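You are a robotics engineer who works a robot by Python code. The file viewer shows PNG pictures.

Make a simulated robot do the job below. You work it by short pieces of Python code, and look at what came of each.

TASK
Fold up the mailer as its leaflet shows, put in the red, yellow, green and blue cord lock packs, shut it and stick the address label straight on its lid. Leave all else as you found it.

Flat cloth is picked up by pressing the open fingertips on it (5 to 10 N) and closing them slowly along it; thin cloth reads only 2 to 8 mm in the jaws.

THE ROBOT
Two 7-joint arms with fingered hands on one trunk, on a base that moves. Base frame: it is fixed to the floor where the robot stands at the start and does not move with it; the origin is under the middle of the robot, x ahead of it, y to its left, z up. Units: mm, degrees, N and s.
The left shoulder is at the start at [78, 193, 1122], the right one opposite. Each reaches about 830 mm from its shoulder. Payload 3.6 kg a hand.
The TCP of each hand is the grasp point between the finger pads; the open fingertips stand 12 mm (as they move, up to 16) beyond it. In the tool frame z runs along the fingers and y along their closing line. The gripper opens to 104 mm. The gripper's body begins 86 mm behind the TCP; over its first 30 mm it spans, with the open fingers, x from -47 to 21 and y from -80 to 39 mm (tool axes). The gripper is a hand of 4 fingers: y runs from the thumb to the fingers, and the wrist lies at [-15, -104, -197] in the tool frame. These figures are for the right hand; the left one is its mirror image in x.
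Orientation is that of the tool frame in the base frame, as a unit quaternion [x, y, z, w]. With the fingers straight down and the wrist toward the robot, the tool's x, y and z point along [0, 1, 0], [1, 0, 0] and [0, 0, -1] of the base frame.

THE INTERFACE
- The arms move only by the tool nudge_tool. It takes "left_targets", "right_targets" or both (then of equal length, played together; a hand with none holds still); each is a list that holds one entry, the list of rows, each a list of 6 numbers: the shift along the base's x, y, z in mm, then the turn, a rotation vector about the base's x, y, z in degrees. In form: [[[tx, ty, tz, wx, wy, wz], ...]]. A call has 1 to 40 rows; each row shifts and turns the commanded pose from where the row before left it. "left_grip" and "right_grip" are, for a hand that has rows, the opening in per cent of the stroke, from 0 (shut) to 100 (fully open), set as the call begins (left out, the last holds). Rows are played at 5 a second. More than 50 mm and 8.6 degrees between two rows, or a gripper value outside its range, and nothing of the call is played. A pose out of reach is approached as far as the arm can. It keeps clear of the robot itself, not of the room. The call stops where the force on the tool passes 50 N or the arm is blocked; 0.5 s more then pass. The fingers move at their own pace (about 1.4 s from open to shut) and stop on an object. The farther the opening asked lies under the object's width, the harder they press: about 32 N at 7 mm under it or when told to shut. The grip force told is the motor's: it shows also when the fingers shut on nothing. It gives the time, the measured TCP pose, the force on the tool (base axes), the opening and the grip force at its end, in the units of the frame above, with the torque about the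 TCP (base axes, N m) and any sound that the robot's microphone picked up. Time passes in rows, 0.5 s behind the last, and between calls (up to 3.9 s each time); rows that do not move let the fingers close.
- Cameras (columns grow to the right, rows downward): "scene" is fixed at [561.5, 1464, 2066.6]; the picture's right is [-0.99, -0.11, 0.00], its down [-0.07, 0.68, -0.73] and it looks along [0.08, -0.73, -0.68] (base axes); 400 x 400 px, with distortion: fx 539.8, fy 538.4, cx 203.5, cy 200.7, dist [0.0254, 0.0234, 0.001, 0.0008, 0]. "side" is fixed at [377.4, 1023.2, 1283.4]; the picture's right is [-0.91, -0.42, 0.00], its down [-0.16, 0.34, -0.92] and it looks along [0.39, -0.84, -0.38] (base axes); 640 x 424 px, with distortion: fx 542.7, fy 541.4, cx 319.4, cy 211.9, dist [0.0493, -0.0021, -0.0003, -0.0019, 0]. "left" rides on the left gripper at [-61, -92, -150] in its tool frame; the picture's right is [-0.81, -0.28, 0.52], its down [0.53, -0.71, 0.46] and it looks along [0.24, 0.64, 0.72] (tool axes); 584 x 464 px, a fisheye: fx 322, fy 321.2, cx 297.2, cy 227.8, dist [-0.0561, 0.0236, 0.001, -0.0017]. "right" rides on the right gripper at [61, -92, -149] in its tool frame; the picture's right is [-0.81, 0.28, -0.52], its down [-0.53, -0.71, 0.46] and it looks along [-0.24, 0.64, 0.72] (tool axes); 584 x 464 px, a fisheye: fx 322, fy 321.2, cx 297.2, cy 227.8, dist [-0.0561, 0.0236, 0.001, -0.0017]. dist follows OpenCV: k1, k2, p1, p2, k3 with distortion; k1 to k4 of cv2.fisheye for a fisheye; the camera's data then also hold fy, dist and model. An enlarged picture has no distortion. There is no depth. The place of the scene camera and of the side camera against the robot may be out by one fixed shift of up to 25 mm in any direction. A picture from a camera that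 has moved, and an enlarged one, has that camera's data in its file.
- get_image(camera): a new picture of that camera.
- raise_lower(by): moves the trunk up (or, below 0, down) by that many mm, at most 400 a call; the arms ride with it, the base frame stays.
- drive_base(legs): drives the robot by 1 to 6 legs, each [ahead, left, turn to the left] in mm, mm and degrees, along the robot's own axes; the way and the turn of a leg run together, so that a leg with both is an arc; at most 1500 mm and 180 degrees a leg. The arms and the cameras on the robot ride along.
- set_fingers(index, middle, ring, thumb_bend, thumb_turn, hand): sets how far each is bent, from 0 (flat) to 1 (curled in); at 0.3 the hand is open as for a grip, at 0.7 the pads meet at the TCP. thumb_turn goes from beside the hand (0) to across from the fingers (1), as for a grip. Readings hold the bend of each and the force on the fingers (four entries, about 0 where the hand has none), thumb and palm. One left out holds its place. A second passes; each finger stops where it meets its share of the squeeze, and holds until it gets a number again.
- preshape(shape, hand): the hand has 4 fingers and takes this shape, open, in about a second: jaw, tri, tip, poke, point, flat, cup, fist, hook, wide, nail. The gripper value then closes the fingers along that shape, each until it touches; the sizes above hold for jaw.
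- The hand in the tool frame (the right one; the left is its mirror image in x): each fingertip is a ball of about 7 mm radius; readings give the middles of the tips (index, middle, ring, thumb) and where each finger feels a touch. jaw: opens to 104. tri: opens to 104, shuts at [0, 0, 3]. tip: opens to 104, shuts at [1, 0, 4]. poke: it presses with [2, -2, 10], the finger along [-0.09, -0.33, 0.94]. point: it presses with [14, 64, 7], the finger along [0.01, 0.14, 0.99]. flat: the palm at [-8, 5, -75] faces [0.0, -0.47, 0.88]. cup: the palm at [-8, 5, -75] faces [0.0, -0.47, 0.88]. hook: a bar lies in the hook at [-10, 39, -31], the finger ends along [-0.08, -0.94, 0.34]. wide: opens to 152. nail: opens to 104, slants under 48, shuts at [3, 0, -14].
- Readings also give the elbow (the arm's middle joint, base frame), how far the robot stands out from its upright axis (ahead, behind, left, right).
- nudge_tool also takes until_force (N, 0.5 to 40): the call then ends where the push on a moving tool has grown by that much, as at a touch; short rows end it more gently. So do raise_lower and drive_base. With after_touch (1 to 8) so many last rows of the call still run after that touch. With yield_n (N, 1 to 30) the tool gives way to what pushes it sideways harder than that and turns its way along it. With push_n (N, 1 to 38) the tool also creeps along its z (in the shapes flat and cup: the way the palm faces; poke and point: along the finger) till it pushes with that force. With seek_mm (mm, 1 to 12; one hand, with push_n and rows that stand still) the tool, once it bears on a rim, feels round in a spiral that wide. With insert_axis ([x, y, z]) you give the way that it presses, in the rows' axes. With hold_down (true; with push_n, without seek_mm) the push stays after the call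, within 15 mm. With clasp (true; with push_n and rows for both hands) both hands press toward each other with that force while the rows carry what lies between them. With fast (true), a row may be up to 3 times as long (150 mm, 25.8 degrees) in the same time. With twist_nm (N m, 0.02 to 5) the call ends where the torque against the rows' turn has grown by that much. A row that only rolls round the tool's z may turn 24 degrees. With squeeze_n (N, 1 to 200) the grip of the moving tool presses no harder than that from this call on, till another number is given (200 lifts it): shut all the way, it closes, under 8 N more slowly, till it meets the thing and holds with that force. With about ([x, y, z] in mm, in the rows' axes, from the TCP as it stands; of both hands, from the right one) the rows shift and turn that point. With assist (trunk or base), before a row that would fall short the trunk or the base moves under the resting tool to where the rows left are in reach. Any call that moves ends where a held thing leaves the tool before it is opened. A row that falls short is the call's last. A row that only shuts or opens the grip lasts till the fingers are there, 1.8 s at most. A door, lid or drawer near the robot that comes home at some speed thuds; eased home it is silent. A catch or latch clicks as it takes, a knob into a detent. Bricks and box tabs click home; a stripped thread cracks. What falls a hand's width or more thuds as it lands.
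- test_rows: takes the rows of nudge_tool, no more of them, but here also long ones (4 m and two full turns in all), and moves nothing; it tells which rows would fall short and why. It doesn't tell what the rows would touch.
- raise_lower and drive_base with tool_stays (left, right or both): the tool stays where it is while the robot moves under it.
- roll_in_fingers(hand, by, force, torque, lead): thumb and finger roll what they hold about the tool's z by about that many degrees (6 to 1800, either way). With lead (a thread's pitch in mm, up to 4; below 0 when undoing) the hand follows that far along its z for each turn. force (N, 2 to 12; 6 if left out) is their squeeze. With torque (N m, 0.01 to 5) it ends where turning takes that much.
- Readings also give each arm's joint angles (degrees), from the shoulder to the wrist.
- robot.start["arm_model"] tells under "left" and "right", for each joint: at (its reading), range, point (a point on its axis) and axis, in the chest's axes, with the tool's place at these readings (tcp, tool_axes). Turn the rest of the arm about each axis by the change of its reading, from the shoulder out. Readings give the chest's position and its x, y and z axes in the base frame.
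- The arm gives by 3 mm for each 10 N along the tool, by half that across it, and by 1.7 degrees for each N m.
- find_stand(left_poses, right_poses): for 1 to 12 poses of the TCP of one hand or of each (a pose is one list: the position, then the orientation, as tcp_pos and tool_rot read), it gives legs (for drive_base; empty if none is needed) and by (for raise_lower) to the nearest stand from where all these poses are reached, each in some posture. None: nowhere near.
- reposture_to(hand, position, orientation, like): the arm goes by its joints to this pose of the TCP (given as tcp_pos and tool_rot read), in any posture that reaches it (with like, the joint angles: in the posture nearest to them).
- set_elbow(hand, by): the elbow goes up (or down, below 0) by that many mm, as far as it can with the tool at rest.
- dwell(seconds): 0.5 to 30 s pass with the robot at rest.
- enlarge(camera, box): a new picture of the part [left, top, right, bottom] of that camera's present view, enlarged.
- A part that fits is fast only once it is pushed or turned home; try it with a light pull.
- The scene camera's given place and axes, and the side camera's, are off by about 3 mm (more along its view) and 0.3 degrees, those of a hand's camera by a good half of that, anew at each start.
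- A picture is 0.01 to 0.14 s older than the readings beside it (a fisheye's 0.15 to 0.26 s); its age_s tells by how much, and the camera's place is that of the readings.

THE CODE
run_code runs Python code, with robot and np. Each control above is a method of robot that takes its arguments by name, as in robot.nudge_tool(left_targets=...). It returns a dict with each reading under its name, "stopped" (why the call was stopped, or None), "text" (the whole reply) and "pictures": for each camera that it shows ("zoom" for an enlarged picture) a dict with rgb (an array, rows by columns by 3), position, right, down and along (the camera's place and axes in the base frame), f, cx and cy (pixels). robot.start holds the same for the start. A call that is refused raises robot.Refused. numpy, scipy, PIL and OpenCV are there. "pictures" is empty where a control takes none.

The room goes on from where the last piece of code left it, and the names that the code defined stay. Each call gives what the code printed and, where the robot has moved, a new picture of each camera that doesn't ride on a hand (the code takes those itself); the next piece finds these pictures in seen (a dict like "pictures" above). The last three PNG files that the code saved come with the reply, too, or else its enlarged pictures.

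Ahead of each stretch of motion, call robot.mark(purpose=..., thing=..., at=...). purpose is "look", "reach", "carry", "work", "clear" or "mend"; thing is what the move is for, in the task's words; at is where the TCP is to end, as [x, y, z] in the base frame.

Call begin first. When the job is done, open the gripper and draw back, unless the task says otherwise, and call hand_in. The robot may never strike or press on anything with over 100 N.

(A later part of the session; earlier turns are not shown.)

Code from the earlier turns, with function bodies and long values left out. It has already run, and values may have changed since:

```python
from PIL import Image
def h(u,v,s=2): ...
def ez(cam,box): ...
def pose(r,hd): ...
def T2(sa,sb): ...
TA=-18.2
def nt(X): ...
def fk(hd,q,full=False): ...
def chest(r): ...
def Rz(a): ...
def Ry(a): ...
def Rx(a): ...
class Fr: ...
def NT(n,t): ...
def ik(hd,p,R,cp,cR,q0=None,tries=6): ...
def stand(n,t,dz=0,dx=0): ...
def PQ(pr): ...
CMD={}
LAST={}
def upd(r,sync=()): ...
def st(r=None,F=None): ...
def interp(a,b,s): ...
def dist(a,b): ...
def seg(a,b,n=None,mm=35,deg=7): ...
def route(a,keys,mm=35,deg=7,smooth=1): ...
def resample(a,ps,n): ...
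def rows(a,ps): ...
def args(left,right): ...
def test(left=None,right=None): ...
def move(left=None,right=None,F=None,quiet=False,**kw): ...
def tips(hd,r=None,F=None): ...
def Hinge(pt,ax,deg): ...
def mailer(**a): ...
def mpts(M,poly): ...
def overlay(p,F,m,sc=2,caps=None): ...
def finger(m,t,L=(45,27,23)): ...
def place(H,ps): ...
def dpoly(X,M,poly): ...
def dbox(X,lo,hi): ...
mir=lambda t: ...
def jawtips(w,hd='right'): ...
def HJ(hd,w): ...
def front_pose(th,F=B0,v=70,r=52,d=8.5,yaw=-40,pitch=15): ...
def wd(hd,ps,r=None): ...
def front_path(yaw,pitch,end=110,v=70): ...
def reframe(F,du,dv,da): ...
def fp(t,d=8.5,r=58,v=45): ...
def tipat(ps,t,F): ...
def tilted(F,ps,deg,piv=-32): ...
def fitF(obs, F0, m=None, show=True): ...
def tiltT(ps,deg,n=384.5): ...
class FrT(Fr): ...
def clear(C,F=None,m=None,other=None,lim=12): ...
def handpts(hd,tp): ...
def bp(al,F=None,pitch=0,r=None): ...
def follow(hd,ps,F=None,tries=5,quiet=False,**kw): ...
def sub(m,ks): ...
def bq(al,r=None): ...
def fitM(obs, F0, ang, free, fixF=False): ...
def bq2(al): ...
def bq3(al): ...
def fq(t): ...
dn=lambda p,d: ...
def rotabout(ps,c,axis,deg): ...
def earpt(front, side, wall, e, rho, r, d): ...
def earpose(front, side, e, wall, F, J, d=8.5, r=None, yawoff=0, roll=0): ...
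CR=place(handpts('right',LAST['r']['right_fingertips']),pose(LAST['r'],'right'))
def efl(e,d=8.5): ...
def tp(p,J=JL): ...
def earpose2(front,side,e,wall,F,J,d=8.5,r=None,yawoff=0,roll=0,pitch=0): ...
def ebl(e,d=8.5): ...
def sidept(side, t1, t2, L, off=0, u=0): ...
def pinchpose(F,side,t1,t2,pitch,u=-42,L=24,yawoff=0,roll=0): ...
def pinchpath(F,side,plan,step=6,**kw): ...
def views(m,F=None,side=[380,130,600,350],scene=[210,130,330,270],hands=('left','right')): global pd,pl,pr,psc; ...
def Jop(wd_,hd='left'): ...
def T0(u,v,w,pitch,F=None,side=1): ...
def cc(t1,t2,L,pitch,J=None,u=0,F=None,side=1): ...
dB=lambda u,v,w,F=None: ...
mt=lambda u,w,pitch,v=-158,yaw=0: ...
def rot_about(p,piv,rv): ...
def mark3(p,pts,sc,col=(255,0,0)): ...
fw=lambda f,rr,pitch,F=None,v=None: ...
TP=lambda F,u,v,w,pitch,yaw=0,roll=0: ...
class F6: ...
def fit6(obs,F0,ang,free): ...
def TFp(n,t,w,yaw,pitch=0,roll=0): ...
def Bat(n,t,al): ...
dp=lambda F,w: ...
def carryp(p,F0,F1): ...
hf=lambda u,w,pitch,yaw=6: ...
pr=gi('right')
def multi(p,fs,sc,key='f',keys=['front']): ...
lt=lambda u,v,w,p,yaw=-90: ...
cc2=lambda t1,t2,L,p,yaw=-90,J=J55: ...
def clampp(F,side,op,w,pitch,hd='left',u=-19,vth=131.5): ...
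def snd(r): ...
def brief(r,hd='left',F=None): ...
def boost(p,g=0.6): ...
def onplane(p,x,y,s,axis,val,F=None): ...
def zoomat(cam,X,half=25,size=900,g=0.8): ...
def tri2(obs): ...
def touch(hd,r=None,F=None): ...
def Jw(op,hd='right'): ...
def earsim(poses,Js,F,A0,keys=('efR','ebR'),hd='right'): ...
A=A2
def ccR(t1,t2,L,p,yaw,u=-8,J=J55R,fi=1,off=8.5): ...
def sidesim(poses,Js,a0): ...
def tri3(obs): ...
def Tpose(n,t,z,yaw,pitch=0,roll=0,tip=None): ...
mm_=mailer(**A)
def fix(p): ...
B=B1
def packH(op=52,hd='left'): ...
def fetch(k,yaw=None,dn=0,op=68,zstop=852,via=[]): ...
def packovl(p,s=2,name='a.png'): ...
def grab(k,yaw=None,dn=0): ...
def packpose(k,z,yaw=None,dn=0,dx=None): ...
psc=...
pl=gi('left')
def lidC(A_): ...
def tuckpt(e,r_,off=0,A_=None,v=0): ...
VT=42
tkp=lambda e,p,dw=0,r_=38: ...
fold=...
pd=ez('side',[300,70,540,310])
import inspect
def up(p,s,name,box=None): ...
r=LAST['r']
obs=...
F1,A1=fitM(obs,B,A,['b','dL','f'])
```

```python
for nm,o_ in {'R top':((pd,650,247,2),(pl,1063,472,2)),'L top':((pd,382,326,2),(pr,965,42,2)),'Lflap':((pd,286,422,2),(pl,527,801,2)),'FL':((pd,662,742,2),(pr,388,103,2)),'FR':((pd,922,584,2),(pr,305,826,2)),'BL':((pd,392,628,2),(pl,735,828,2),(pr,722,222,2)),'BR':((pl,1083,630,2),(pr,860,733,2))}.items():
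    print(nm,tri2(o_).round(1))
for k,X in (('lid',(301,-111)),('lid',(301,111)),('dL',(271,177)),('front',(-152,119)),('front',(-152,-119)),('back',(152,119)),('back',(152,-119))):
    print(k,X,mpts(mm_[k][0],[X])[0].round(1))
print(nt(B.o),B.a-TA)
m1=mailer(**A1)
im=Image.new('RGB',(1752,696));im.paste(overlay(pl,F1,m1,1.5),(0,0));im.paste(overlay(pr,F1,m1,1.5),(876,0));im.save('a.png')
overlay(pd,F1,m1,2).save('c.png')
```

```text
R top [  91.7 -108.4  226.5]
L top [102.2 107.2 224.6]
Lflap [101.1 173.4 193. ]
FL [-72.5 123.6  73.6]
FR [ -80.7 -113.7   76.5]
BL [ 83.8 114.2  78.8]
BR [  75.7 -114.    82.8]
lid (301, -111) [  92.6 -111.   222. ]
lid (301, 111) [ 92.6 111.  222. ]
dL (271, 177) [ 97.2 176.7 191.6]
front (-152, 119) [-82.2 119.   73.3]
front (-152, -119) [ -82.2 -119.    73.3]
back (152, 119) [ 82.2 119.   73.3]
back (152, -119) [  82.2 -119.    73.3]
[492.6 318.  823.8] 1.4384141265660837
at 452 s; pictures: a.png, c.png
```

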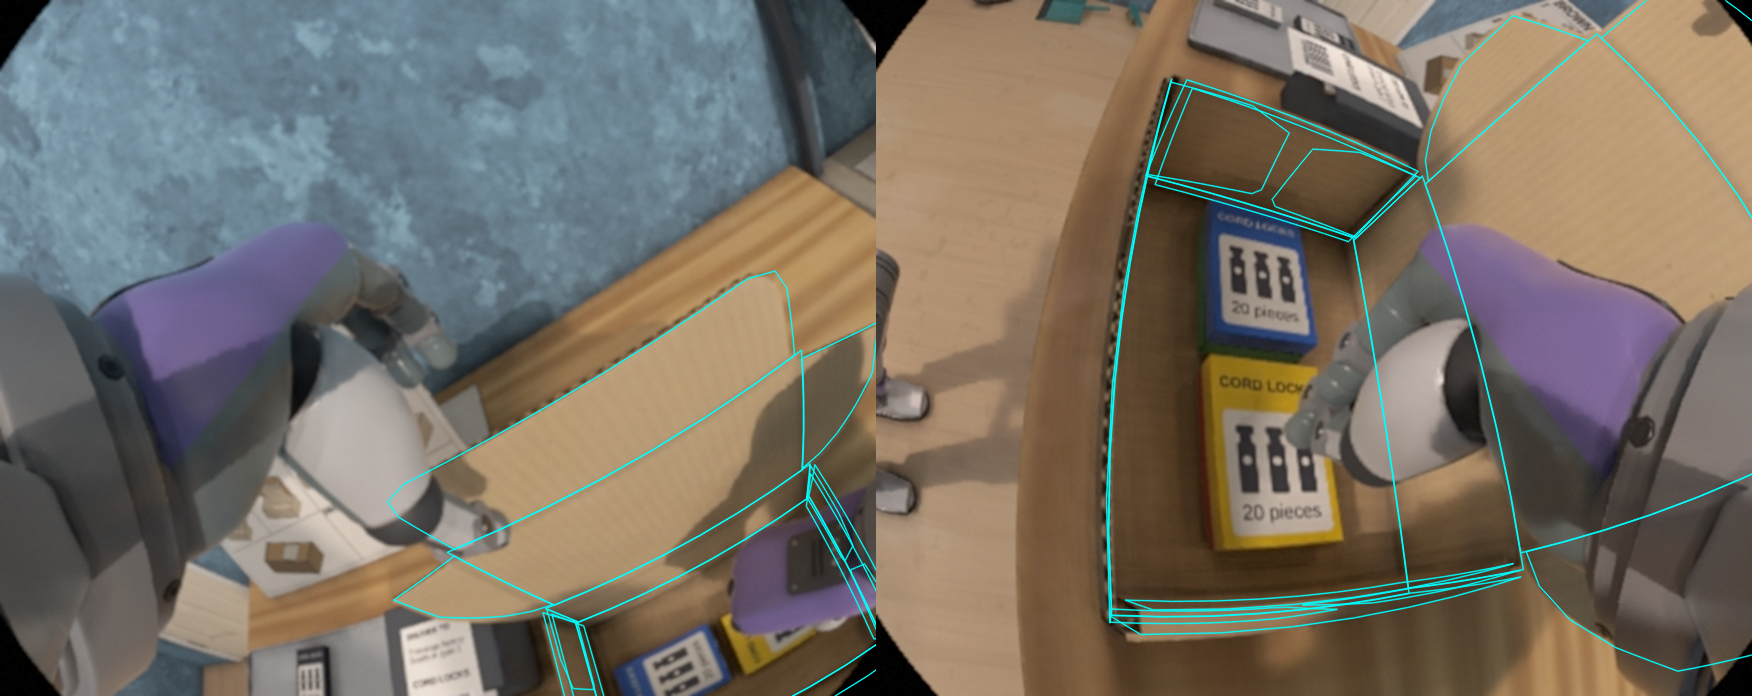

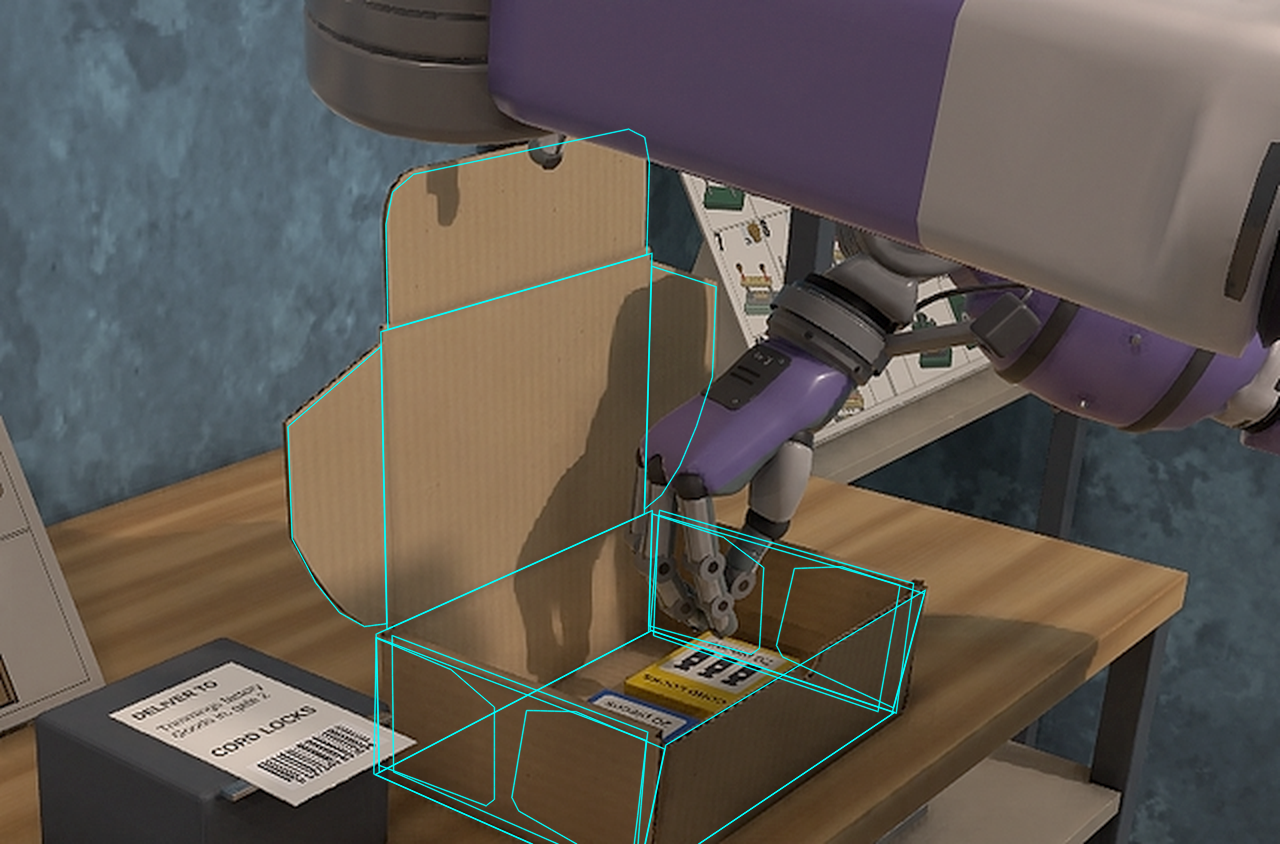

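```python
obs2=obs+[(pd,907,707,2,'base',(-79,-122)),(pr,625,315,2,'base',(75.5,113.5)),(pr,360,247,2,'base',(-75.5,113.5)),(pr,697,765,2,'base',(75.5,-113.5)),(pd,392,628,2,'back',(152,117)),(pl,735,828,2,'back',(152,117)),(pr,722,222,2,'back',(152,117)),(pl,1083,630,2,'back',(152,-117)),(pr,860,733,2,'back',(152,-117))]
F1,A1=fitM(obs2,B,dict(A,lid=0),['b','dL','f','lid'])
m1=mailer(**A1)
im=Image.new('RGB',(1752,696));im.paste(overlay(pl,F1,m1,1.5),(0,0));im.paste(overlay(pr,F1,m1,1.5),(876,0));im.save('a.png')
overlay(pd,F1,m1,2).save('c.png');overlay(psc,F1,m1,2).save('b.png')
```

```text
frame n,t [498.6 319.6] ang -0.3 {'f': 86.0, 'b': 89.8, 'dL': -0.9, 'ebL': 90.0, 'efL': 90.0, 'ebR': 90.0, 'sL': 90.0, 'iL': 180.0, 'sR': 90.0, 'efR': 90.0, 'iR': 180.0, 'lid': -5.4} res [3.4 3.7 2.7 4.6 1.6 2.2 3.8 1.6 2.  2.4 2.6 5.  4.6 3.9 2.2 5.  4.7 4.6 1.4 7.3]
at 452 s; pictures: a.png, c.png, b.png
```

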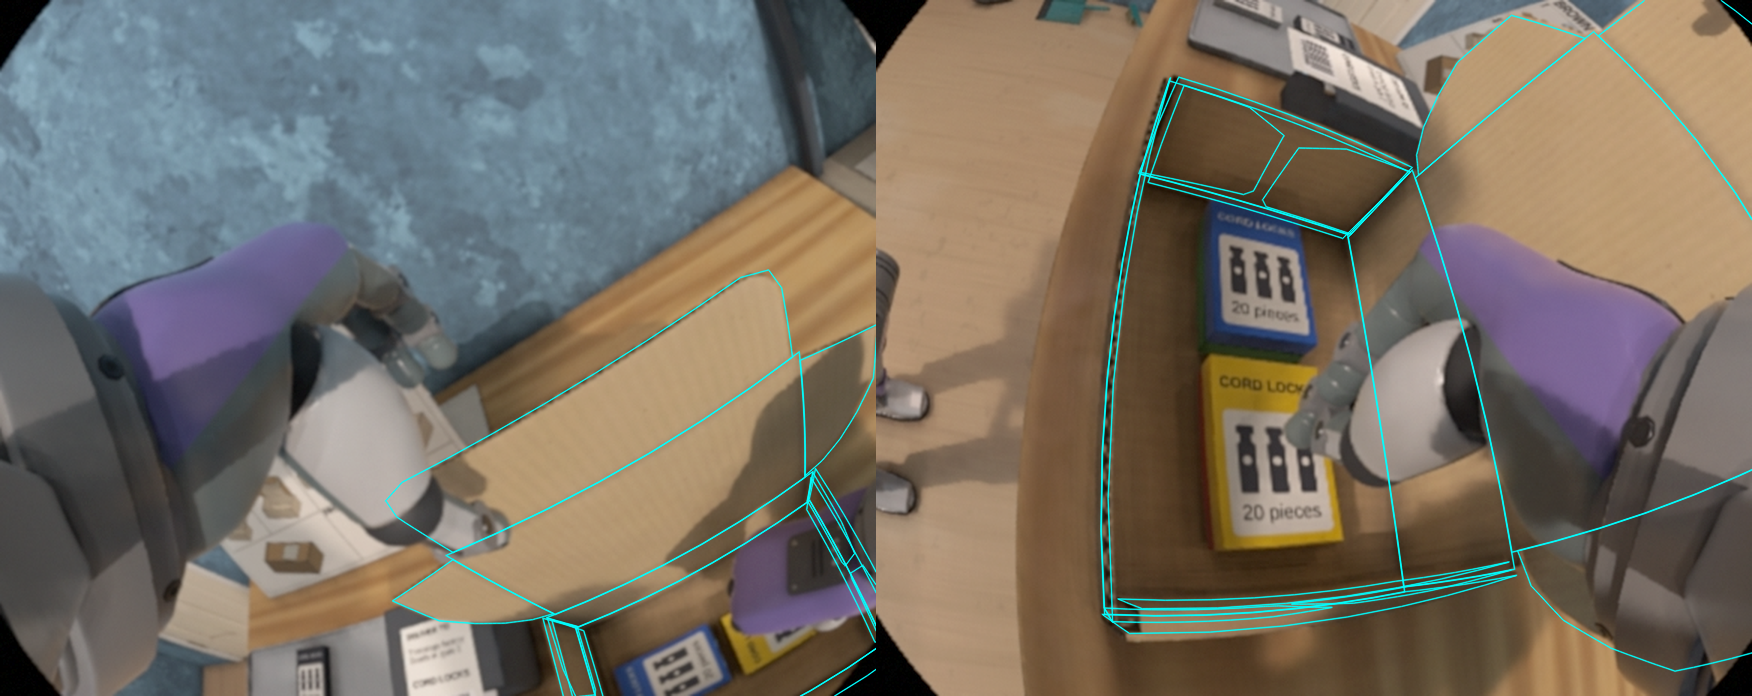

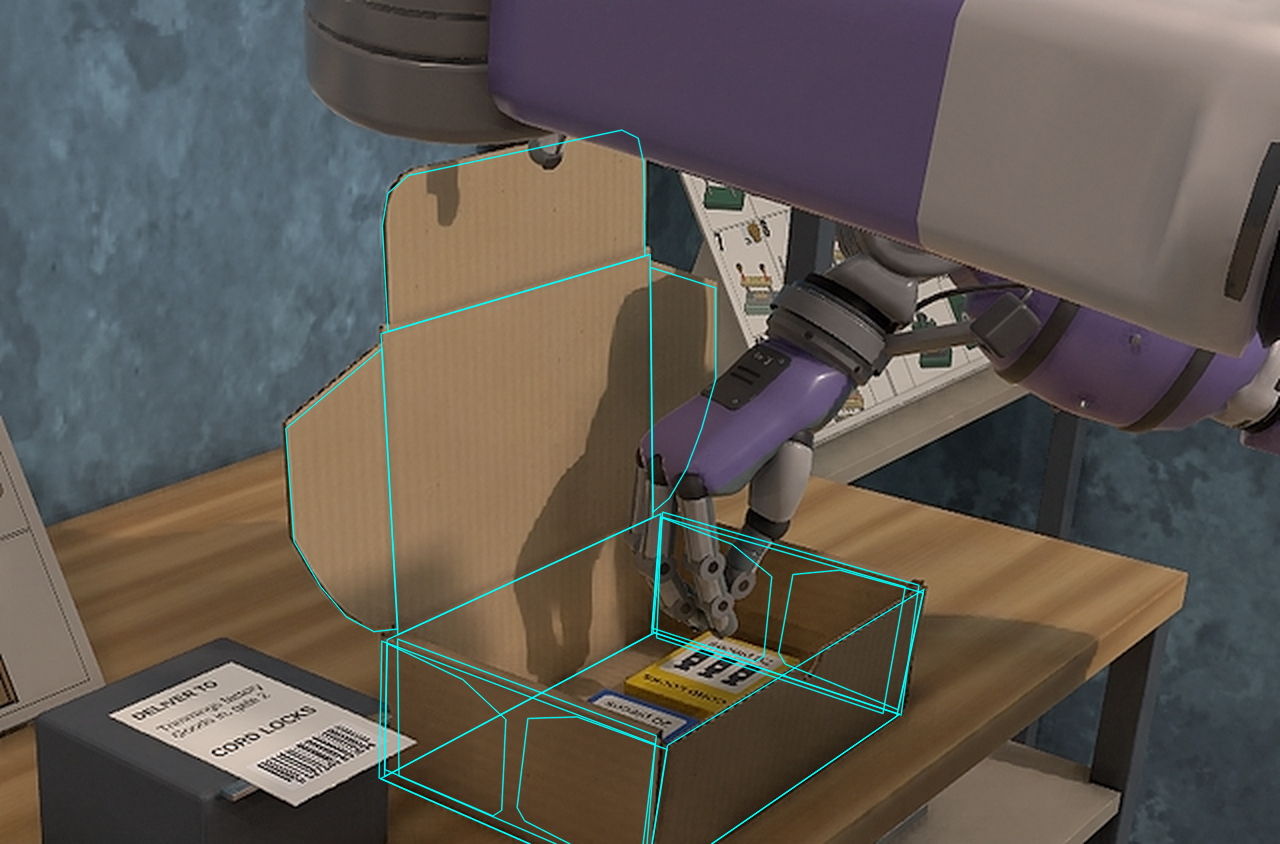

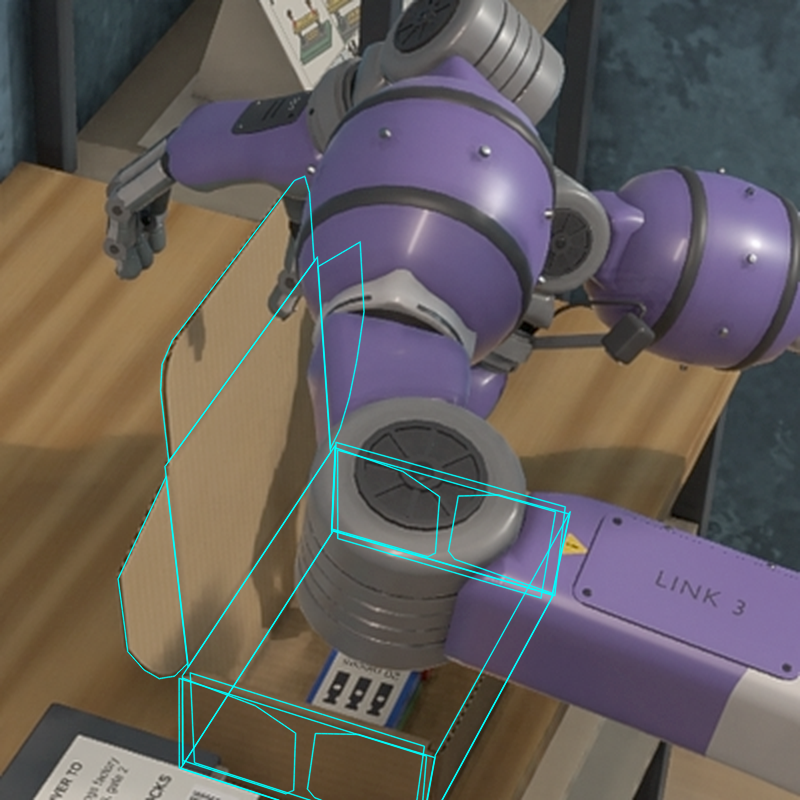

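```python
B=Fr(F1.o[:2],F1.a-0.1,B.o[2]) 
A.update(f=86.5,b=88.7,lid=-4,dL=-1);mm_=mailer(**A)
print(nt(B.o),B.a-TA,lidC(A))
tkp=lambda e,p,dw=0,r_=38:B.pose(tuckpt(e,r_,0,v=VT)+[0,0,2.5+dw],0,p,0,tip=[0,0,3.5])
FP=[(17,0,38),(24,1.9,37),(31,6.1,36),(38,12.7,35),(45,21.3,35.1),(52,31.1,35.3),(58,41.8,35.6),(63,53.4,36),(67,65,36.5),(71,76.3,37),(74,87.5,37.5),(77,98.5,38.1),(80,109.4,38.7)]
fold=[tkp(e,p,0,r_) for p,e,r_ in FP]
an1=(CMD['right'][0]+dB(5,3,-25),CMD['right'][1])
L=seg(CMD['left'],tkp(0,12),4);R=seg(CMD['right'],an1,4)
R=[(CMD['right'][0]+dB(5*min(1,2*k),3*min(1,2*k),-25*k),CMD['right'][1]) for k in (.4,.7,.87,1)]
print(robot.test_rows(**args(L,R)[0])['text'][:300])
robot.mark(purpose='reach',thing="mailer's tuck flap",at=L[-1][0].tolist())
r=move(left=L,right=R,F=B,quiet=True);brief(r,'left');brief(r,'right');print(touch('right'))
```

```text
[498.6 319.6 823.8] -0.37827134249250705 (array([78.7, 73.5]), array([ 92.5, 221.8]), np.float64(84.7))
every row is in reach
left fingertips at the last pose, as now bent (base frame): [[712.0, 139.0, 1093.0], [717.0, 156.0, 1093.0], [721.0, 170.0, 1097.0], [638.0, 170.0, 1077.0]]
right fingertips at the last pose, as now bent (base frame): [[554.0, 104.0, 848.0], [568.0, 95.0, 847.0], [580.0, 82.0, 
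None w 65.2 F [-0.4 -0.7  0.6] ff [0.0, 0.1, 0.0, 0.0, 0.1, 0.0] [[134.0, 37.0, 267.0], [134.0, 54.0, 267.0], [133.0, 69.0, 271.0], [54.0, 43.0, 252.0]] []
None w 0.2 F [ 2.6 -1.4 11.8] ff [0.1, 0.0, 0.0, 0.0, 0.1, 0.0] [[-2.0, -49.0, 32.0], [13.0, -53.0, 32.0], [31.0, -61.0, 34.0], [7.0, -44.0, 36.0]] []
Traceback (most recent call last):
  File "code219", line 12, in <module>
    r=move(left=L,right=R,F=B,quiet=True);brief(r,'left');brief(r,'right');print(touch('right'))
                                                                                 ~~~~~^^^^^^^^^
  File "code157", line 3, in touch
    return [None if t is None else F.inv(p+R.apply(t)).round(1).tolist() for t in r[hd+'_touch']]
                                                                                  ~^^^^^^^^^^^^^
KeyError: 'right_touch'
at 453 s; pictures: scene, side
```

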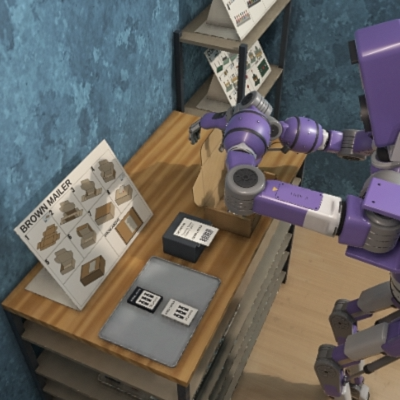

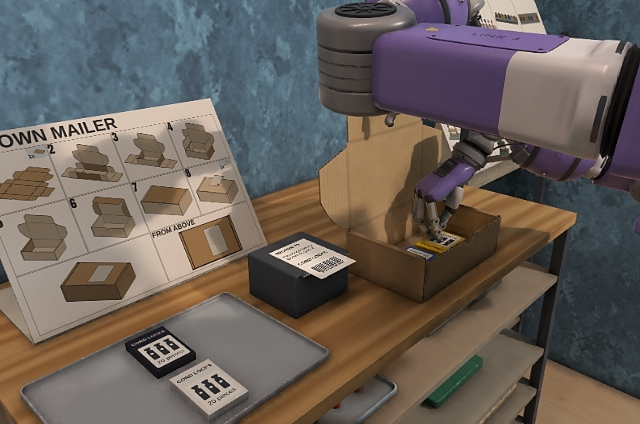

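```python
r=move(left=[CMD['left']]*1,left_grip=0,quiet=True);brief(r,'left');brief(r,'right')
views(mm_,B,scene=[170,80,320,230],side=[300,50,540,290])
```

```text
None w 0.0 F [-1.1  0.6 -0.4] ff [19.1, 7.2, 4.6, 0.1, 31.8, 0.1] [[99.0, 36.0, 261.0], [100.0, 51.0, 262.0], [100.0, 69.0, 264.0], [88.0, 41.0, 259.0]] []
None w 0.2 F [ 2.4 -0.8 11.1] ff [0.1, 0.0, 0.0, 0.0, 0.0, 0.1] [[-4.0, -48.0, 32.0], [13.0, -52.0, 32.0], [30.0, -60.0, 34.0], [7.0, -44.0, 36.0]] []
at 457 s; pictures: scene, side, a.png, b.png, c.png
```

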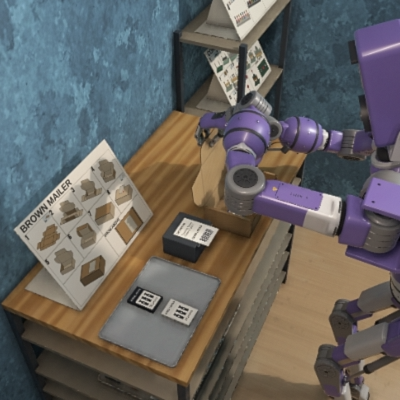

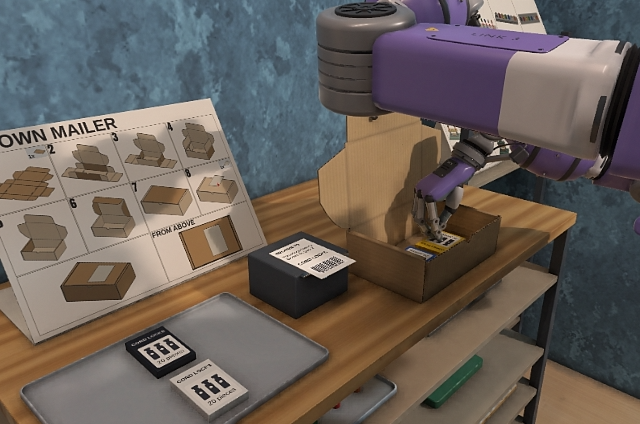

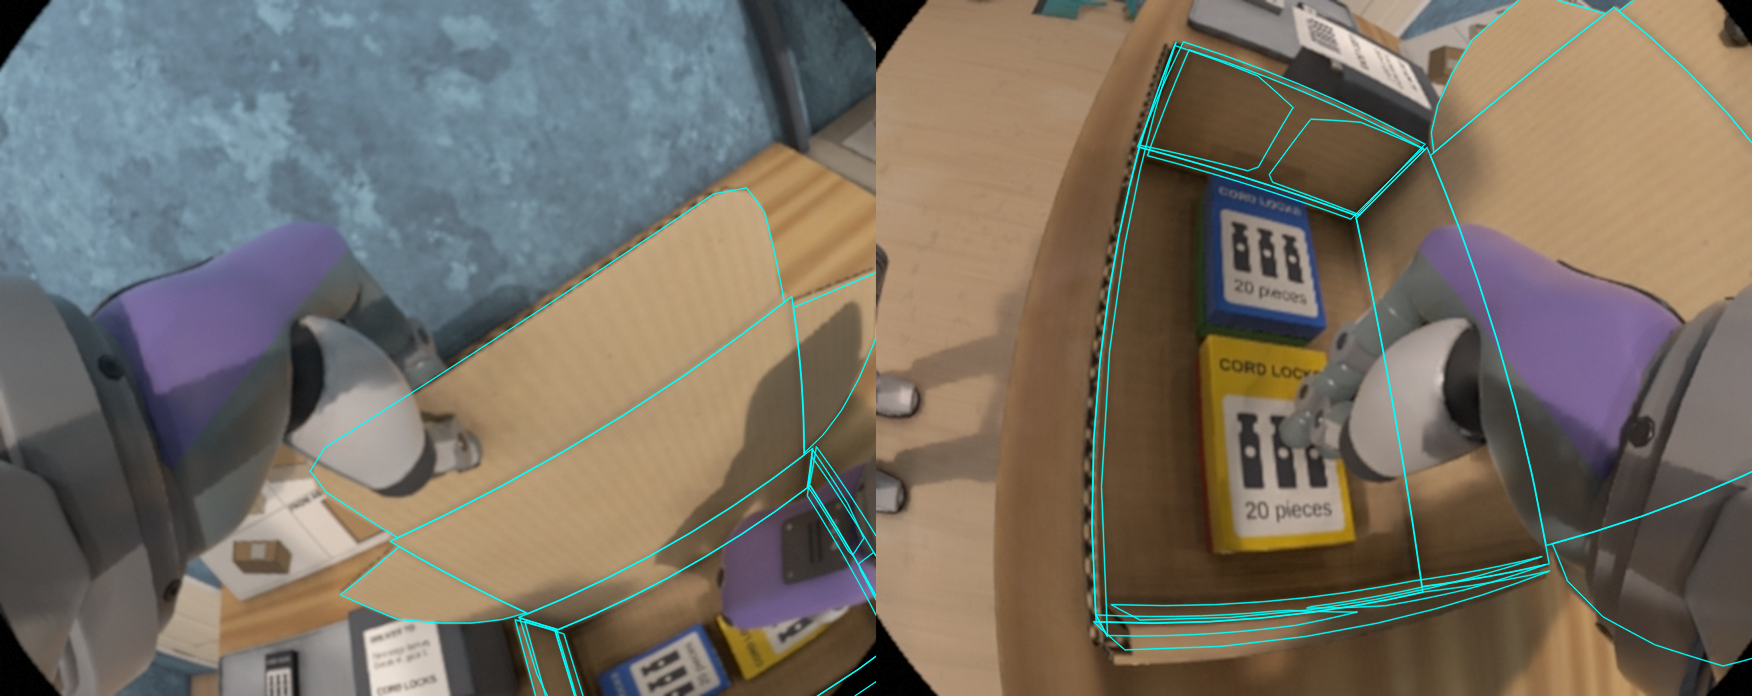

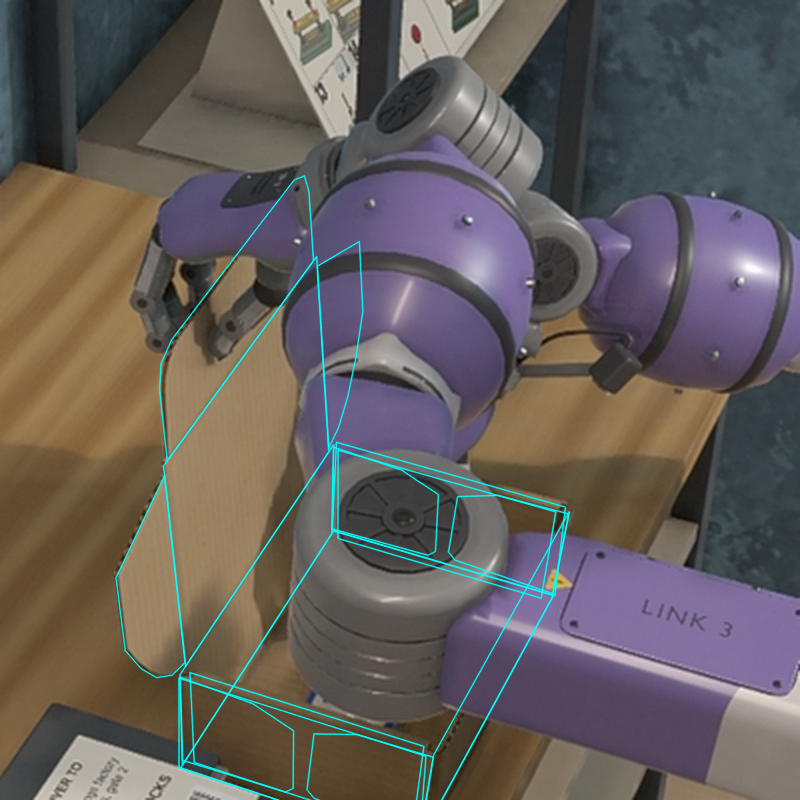

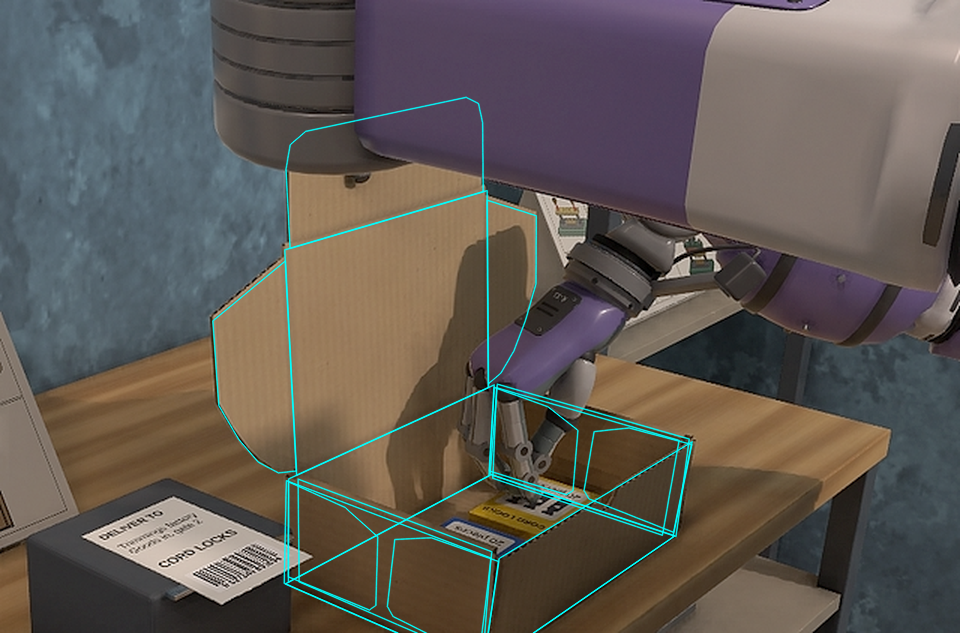

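```python
print(robot.test_rows(**args(fold,None)[0])['text'][:40])
robot.mark(purpose='work',thing="mailer's tuck flap",at=fold[-1][0].tolist())
r=follow('left',fold[:7],quiet=True);brief(r,'left');brief(r,'right');print(B.R.inv().apply(r['left_contact_torque']) if 'left_contact_torque' in r else [k for k in r])
views(mailer(**dict(A,tuck=42)),B,scene=[170,80,320,230],side=[300,50,540,290])
```

```text
every row is in reach
left fingertips at
None w 0.0 F [-1.8 -1.  -0.3] ff [22.6, 7.1, 4.6, 0.1, 36.0, 0.1] [[70.0, 36.0, 254.0], [70.0, 51.0, 257.0], [69.0, 69.0, 258.0], [64.0, 42.0, 246.0]] []
None w 0.2 F [ 2.8 -0.4 10.6] ff [0.1, 0.1, 0.1, 0.1, 0.0, 0.1] [[-4.0, -48.0, 32.0], [13.0, -52.0, 32.0], [30.0, -60.0, 34.0], [7.0, -44.0, 36.0]] []
['stopped', 'text', 'time_s', 'left_tcp_pos', 'left_tool_rot', 'left_contact_force', 'left_ft_torque', 'left_gripper_width', 'left_finger_force', 'left_shape', 'left_bend', 'left_finger forces', 'left_fingertips', 'left_touch', 'left_joint angles', 'left_elbow', 'right_tcp_pos', 'right_tool_rot', 'right_contact_force', 'right_ft_torque', 'right_gripper_width', 'right_finger_force', 'right_shape', 'right_bend', 'right_finger forces', 'right_fingertips', 'right_joint angles', 'right_elbow', "left joints allow a turn about the tool's z of", 'trunk travel left (down, up)', 'robot x, y, heading', 'stands out', 'chest position', 'chest axes', 'pictures']
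at 459 s; pictures: scene, side, a.png, b.png, c.png
```

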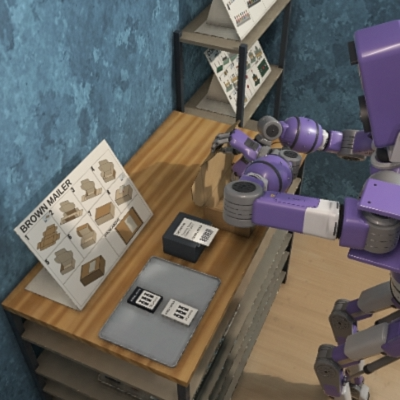

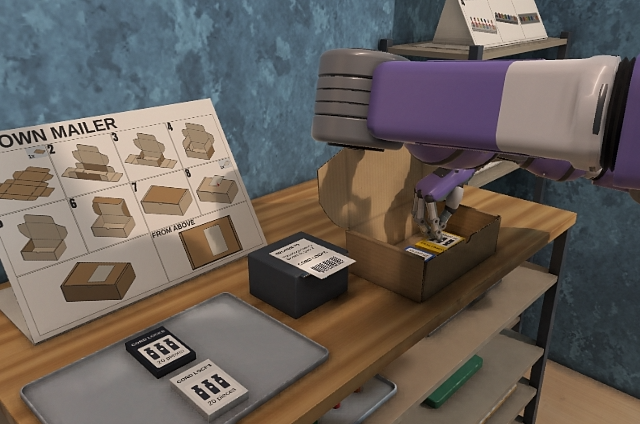

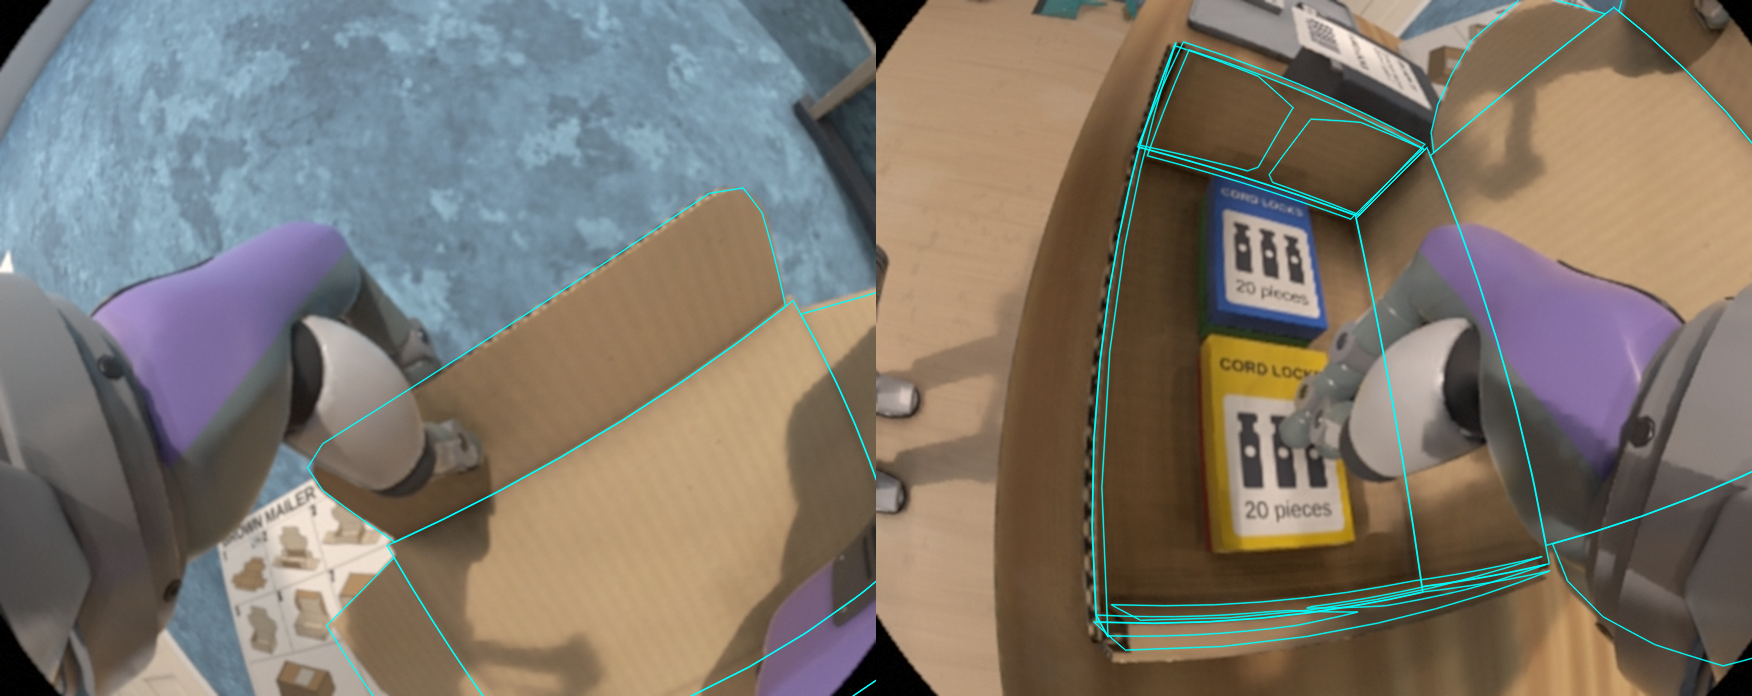

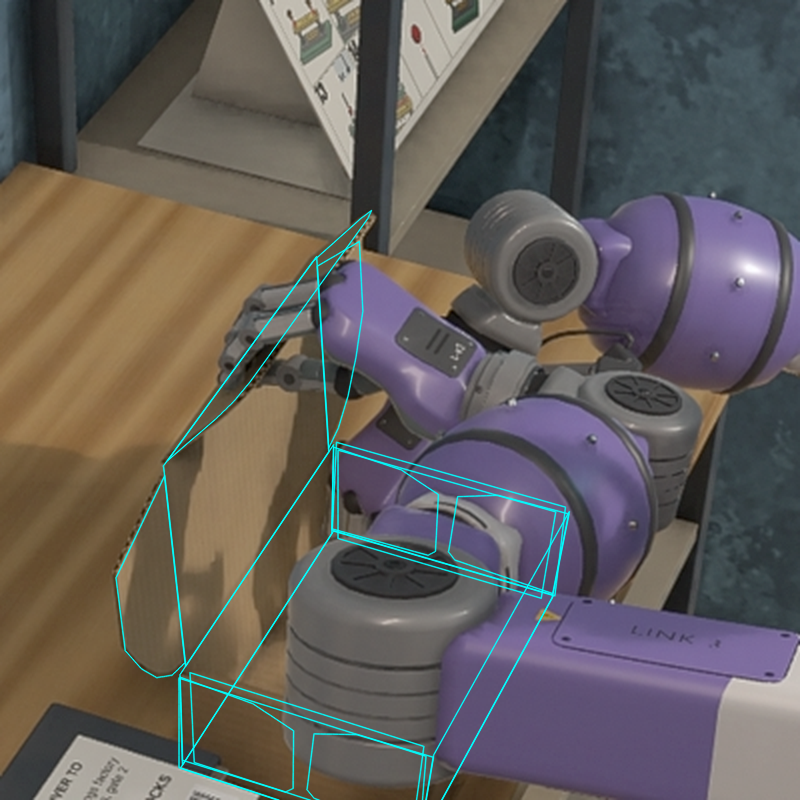

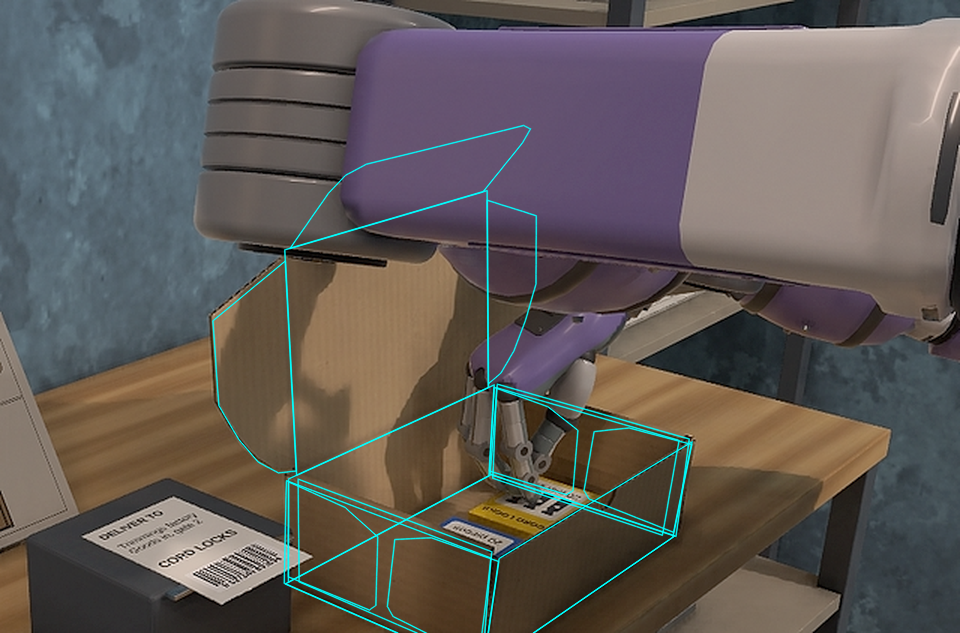

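```python
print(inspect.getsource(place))
tpL=r['left_fingertips'];tpR=r['right_fingertips']
CR=place(CMD['right'],handpts('right',tpR))
mb={k:v for k,v in mm_.items() if k in('front','sL','sR','iL','iR')}
for p in fold[6:]:
    print(clear(place(p,handpts('left',tpL)),B,mb,CR,lim=30), B.inv(p[0]+p[1].apply([15,-104,-197])).round(0))
print(B.inv(CMD['right'][0]+CMD['right'][1].apply([-15,-104,-197])).round(0), B.inv(np.array(r['left_elbow'])),B.inv(np.array(r['right_elbow'])))
```

```text
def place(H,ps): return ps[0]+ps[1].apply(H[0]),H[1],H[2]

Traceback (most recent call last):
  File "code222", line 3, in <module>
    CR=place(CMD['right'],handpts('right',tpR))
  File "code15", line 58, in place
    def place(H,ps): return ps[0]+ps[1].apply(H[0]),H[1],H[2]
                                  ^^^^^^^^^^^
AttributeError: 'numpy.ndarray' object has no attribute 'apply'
at 459 s; pictures: none, as the robot has not moved
```

```python
CR=place(handpts('right',tpR),CMD['right'])
mb={k:v for k,v in mm_.items() if k in('front','sL','sR','iL','iR')}
for p in fold[6:]:
    print(clear(place(handpts('left',tpL),p),B,mb,CR,lim=30), B.inv(p[0]+p[1].apply([15,-104,-197])).round(0))
print(B.inv(CMD['right'][0]+CMD['right'][1].apply([-15,-104,-197])).round(0), B.inv(np.array(r['left_elbow'])),B.inv(np.array(r['right_elbow'])))
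```

```text
[] [-154.   57.  271.]
[] [-160.   57.  247.]
[] [-164.   57.  225.]
[] [-166.   57.  203.]
[] [-166.   57.  185.]
[] [-164.   57.  166.]
[] [-161.   57.  147.]
[ -32. -154.  224.] [-127.   334.8  349.7] [-288.  -268.6  159.8]
at 459 s; pictures: none, as the robot has not moved
```

```python
r=follow('left',fold[7:],quiet=True);brief(r,'left');brief(r,'right');print(B.R.inv().apply(r['left_ft_torque']))
views(mailer(**dict(A,tuck=108)),B,scene=[170,80,320,230],side=[300,50,540,290])
```

```text
None w 0.0 F [-0.   0.7 12.1] ff [26.2, 10.3, 5.1, 0.0, 29.9, 0.1] [[56.0, 37.0, 225.0], [53.0, 51.0, 226.0], [51.0, 70.0, 225.0], [51.0, 41.0, 214.0]] []
None w 0.2 F [ 2.9 -1.2 10.8] ff [0.0, 0.1, 0.1, 0.0, 0.0, 0.1] [[-5.0, -49.0, 30.0], [12.0, -53.0, 30.0], [29.0, -61.0, 32.0], [5.0, -44.0, 35.0]] []
[ 0.1 -0.3  0. ]
at 460 s; pictures: scene, side, a.png, b.png, c.png
```

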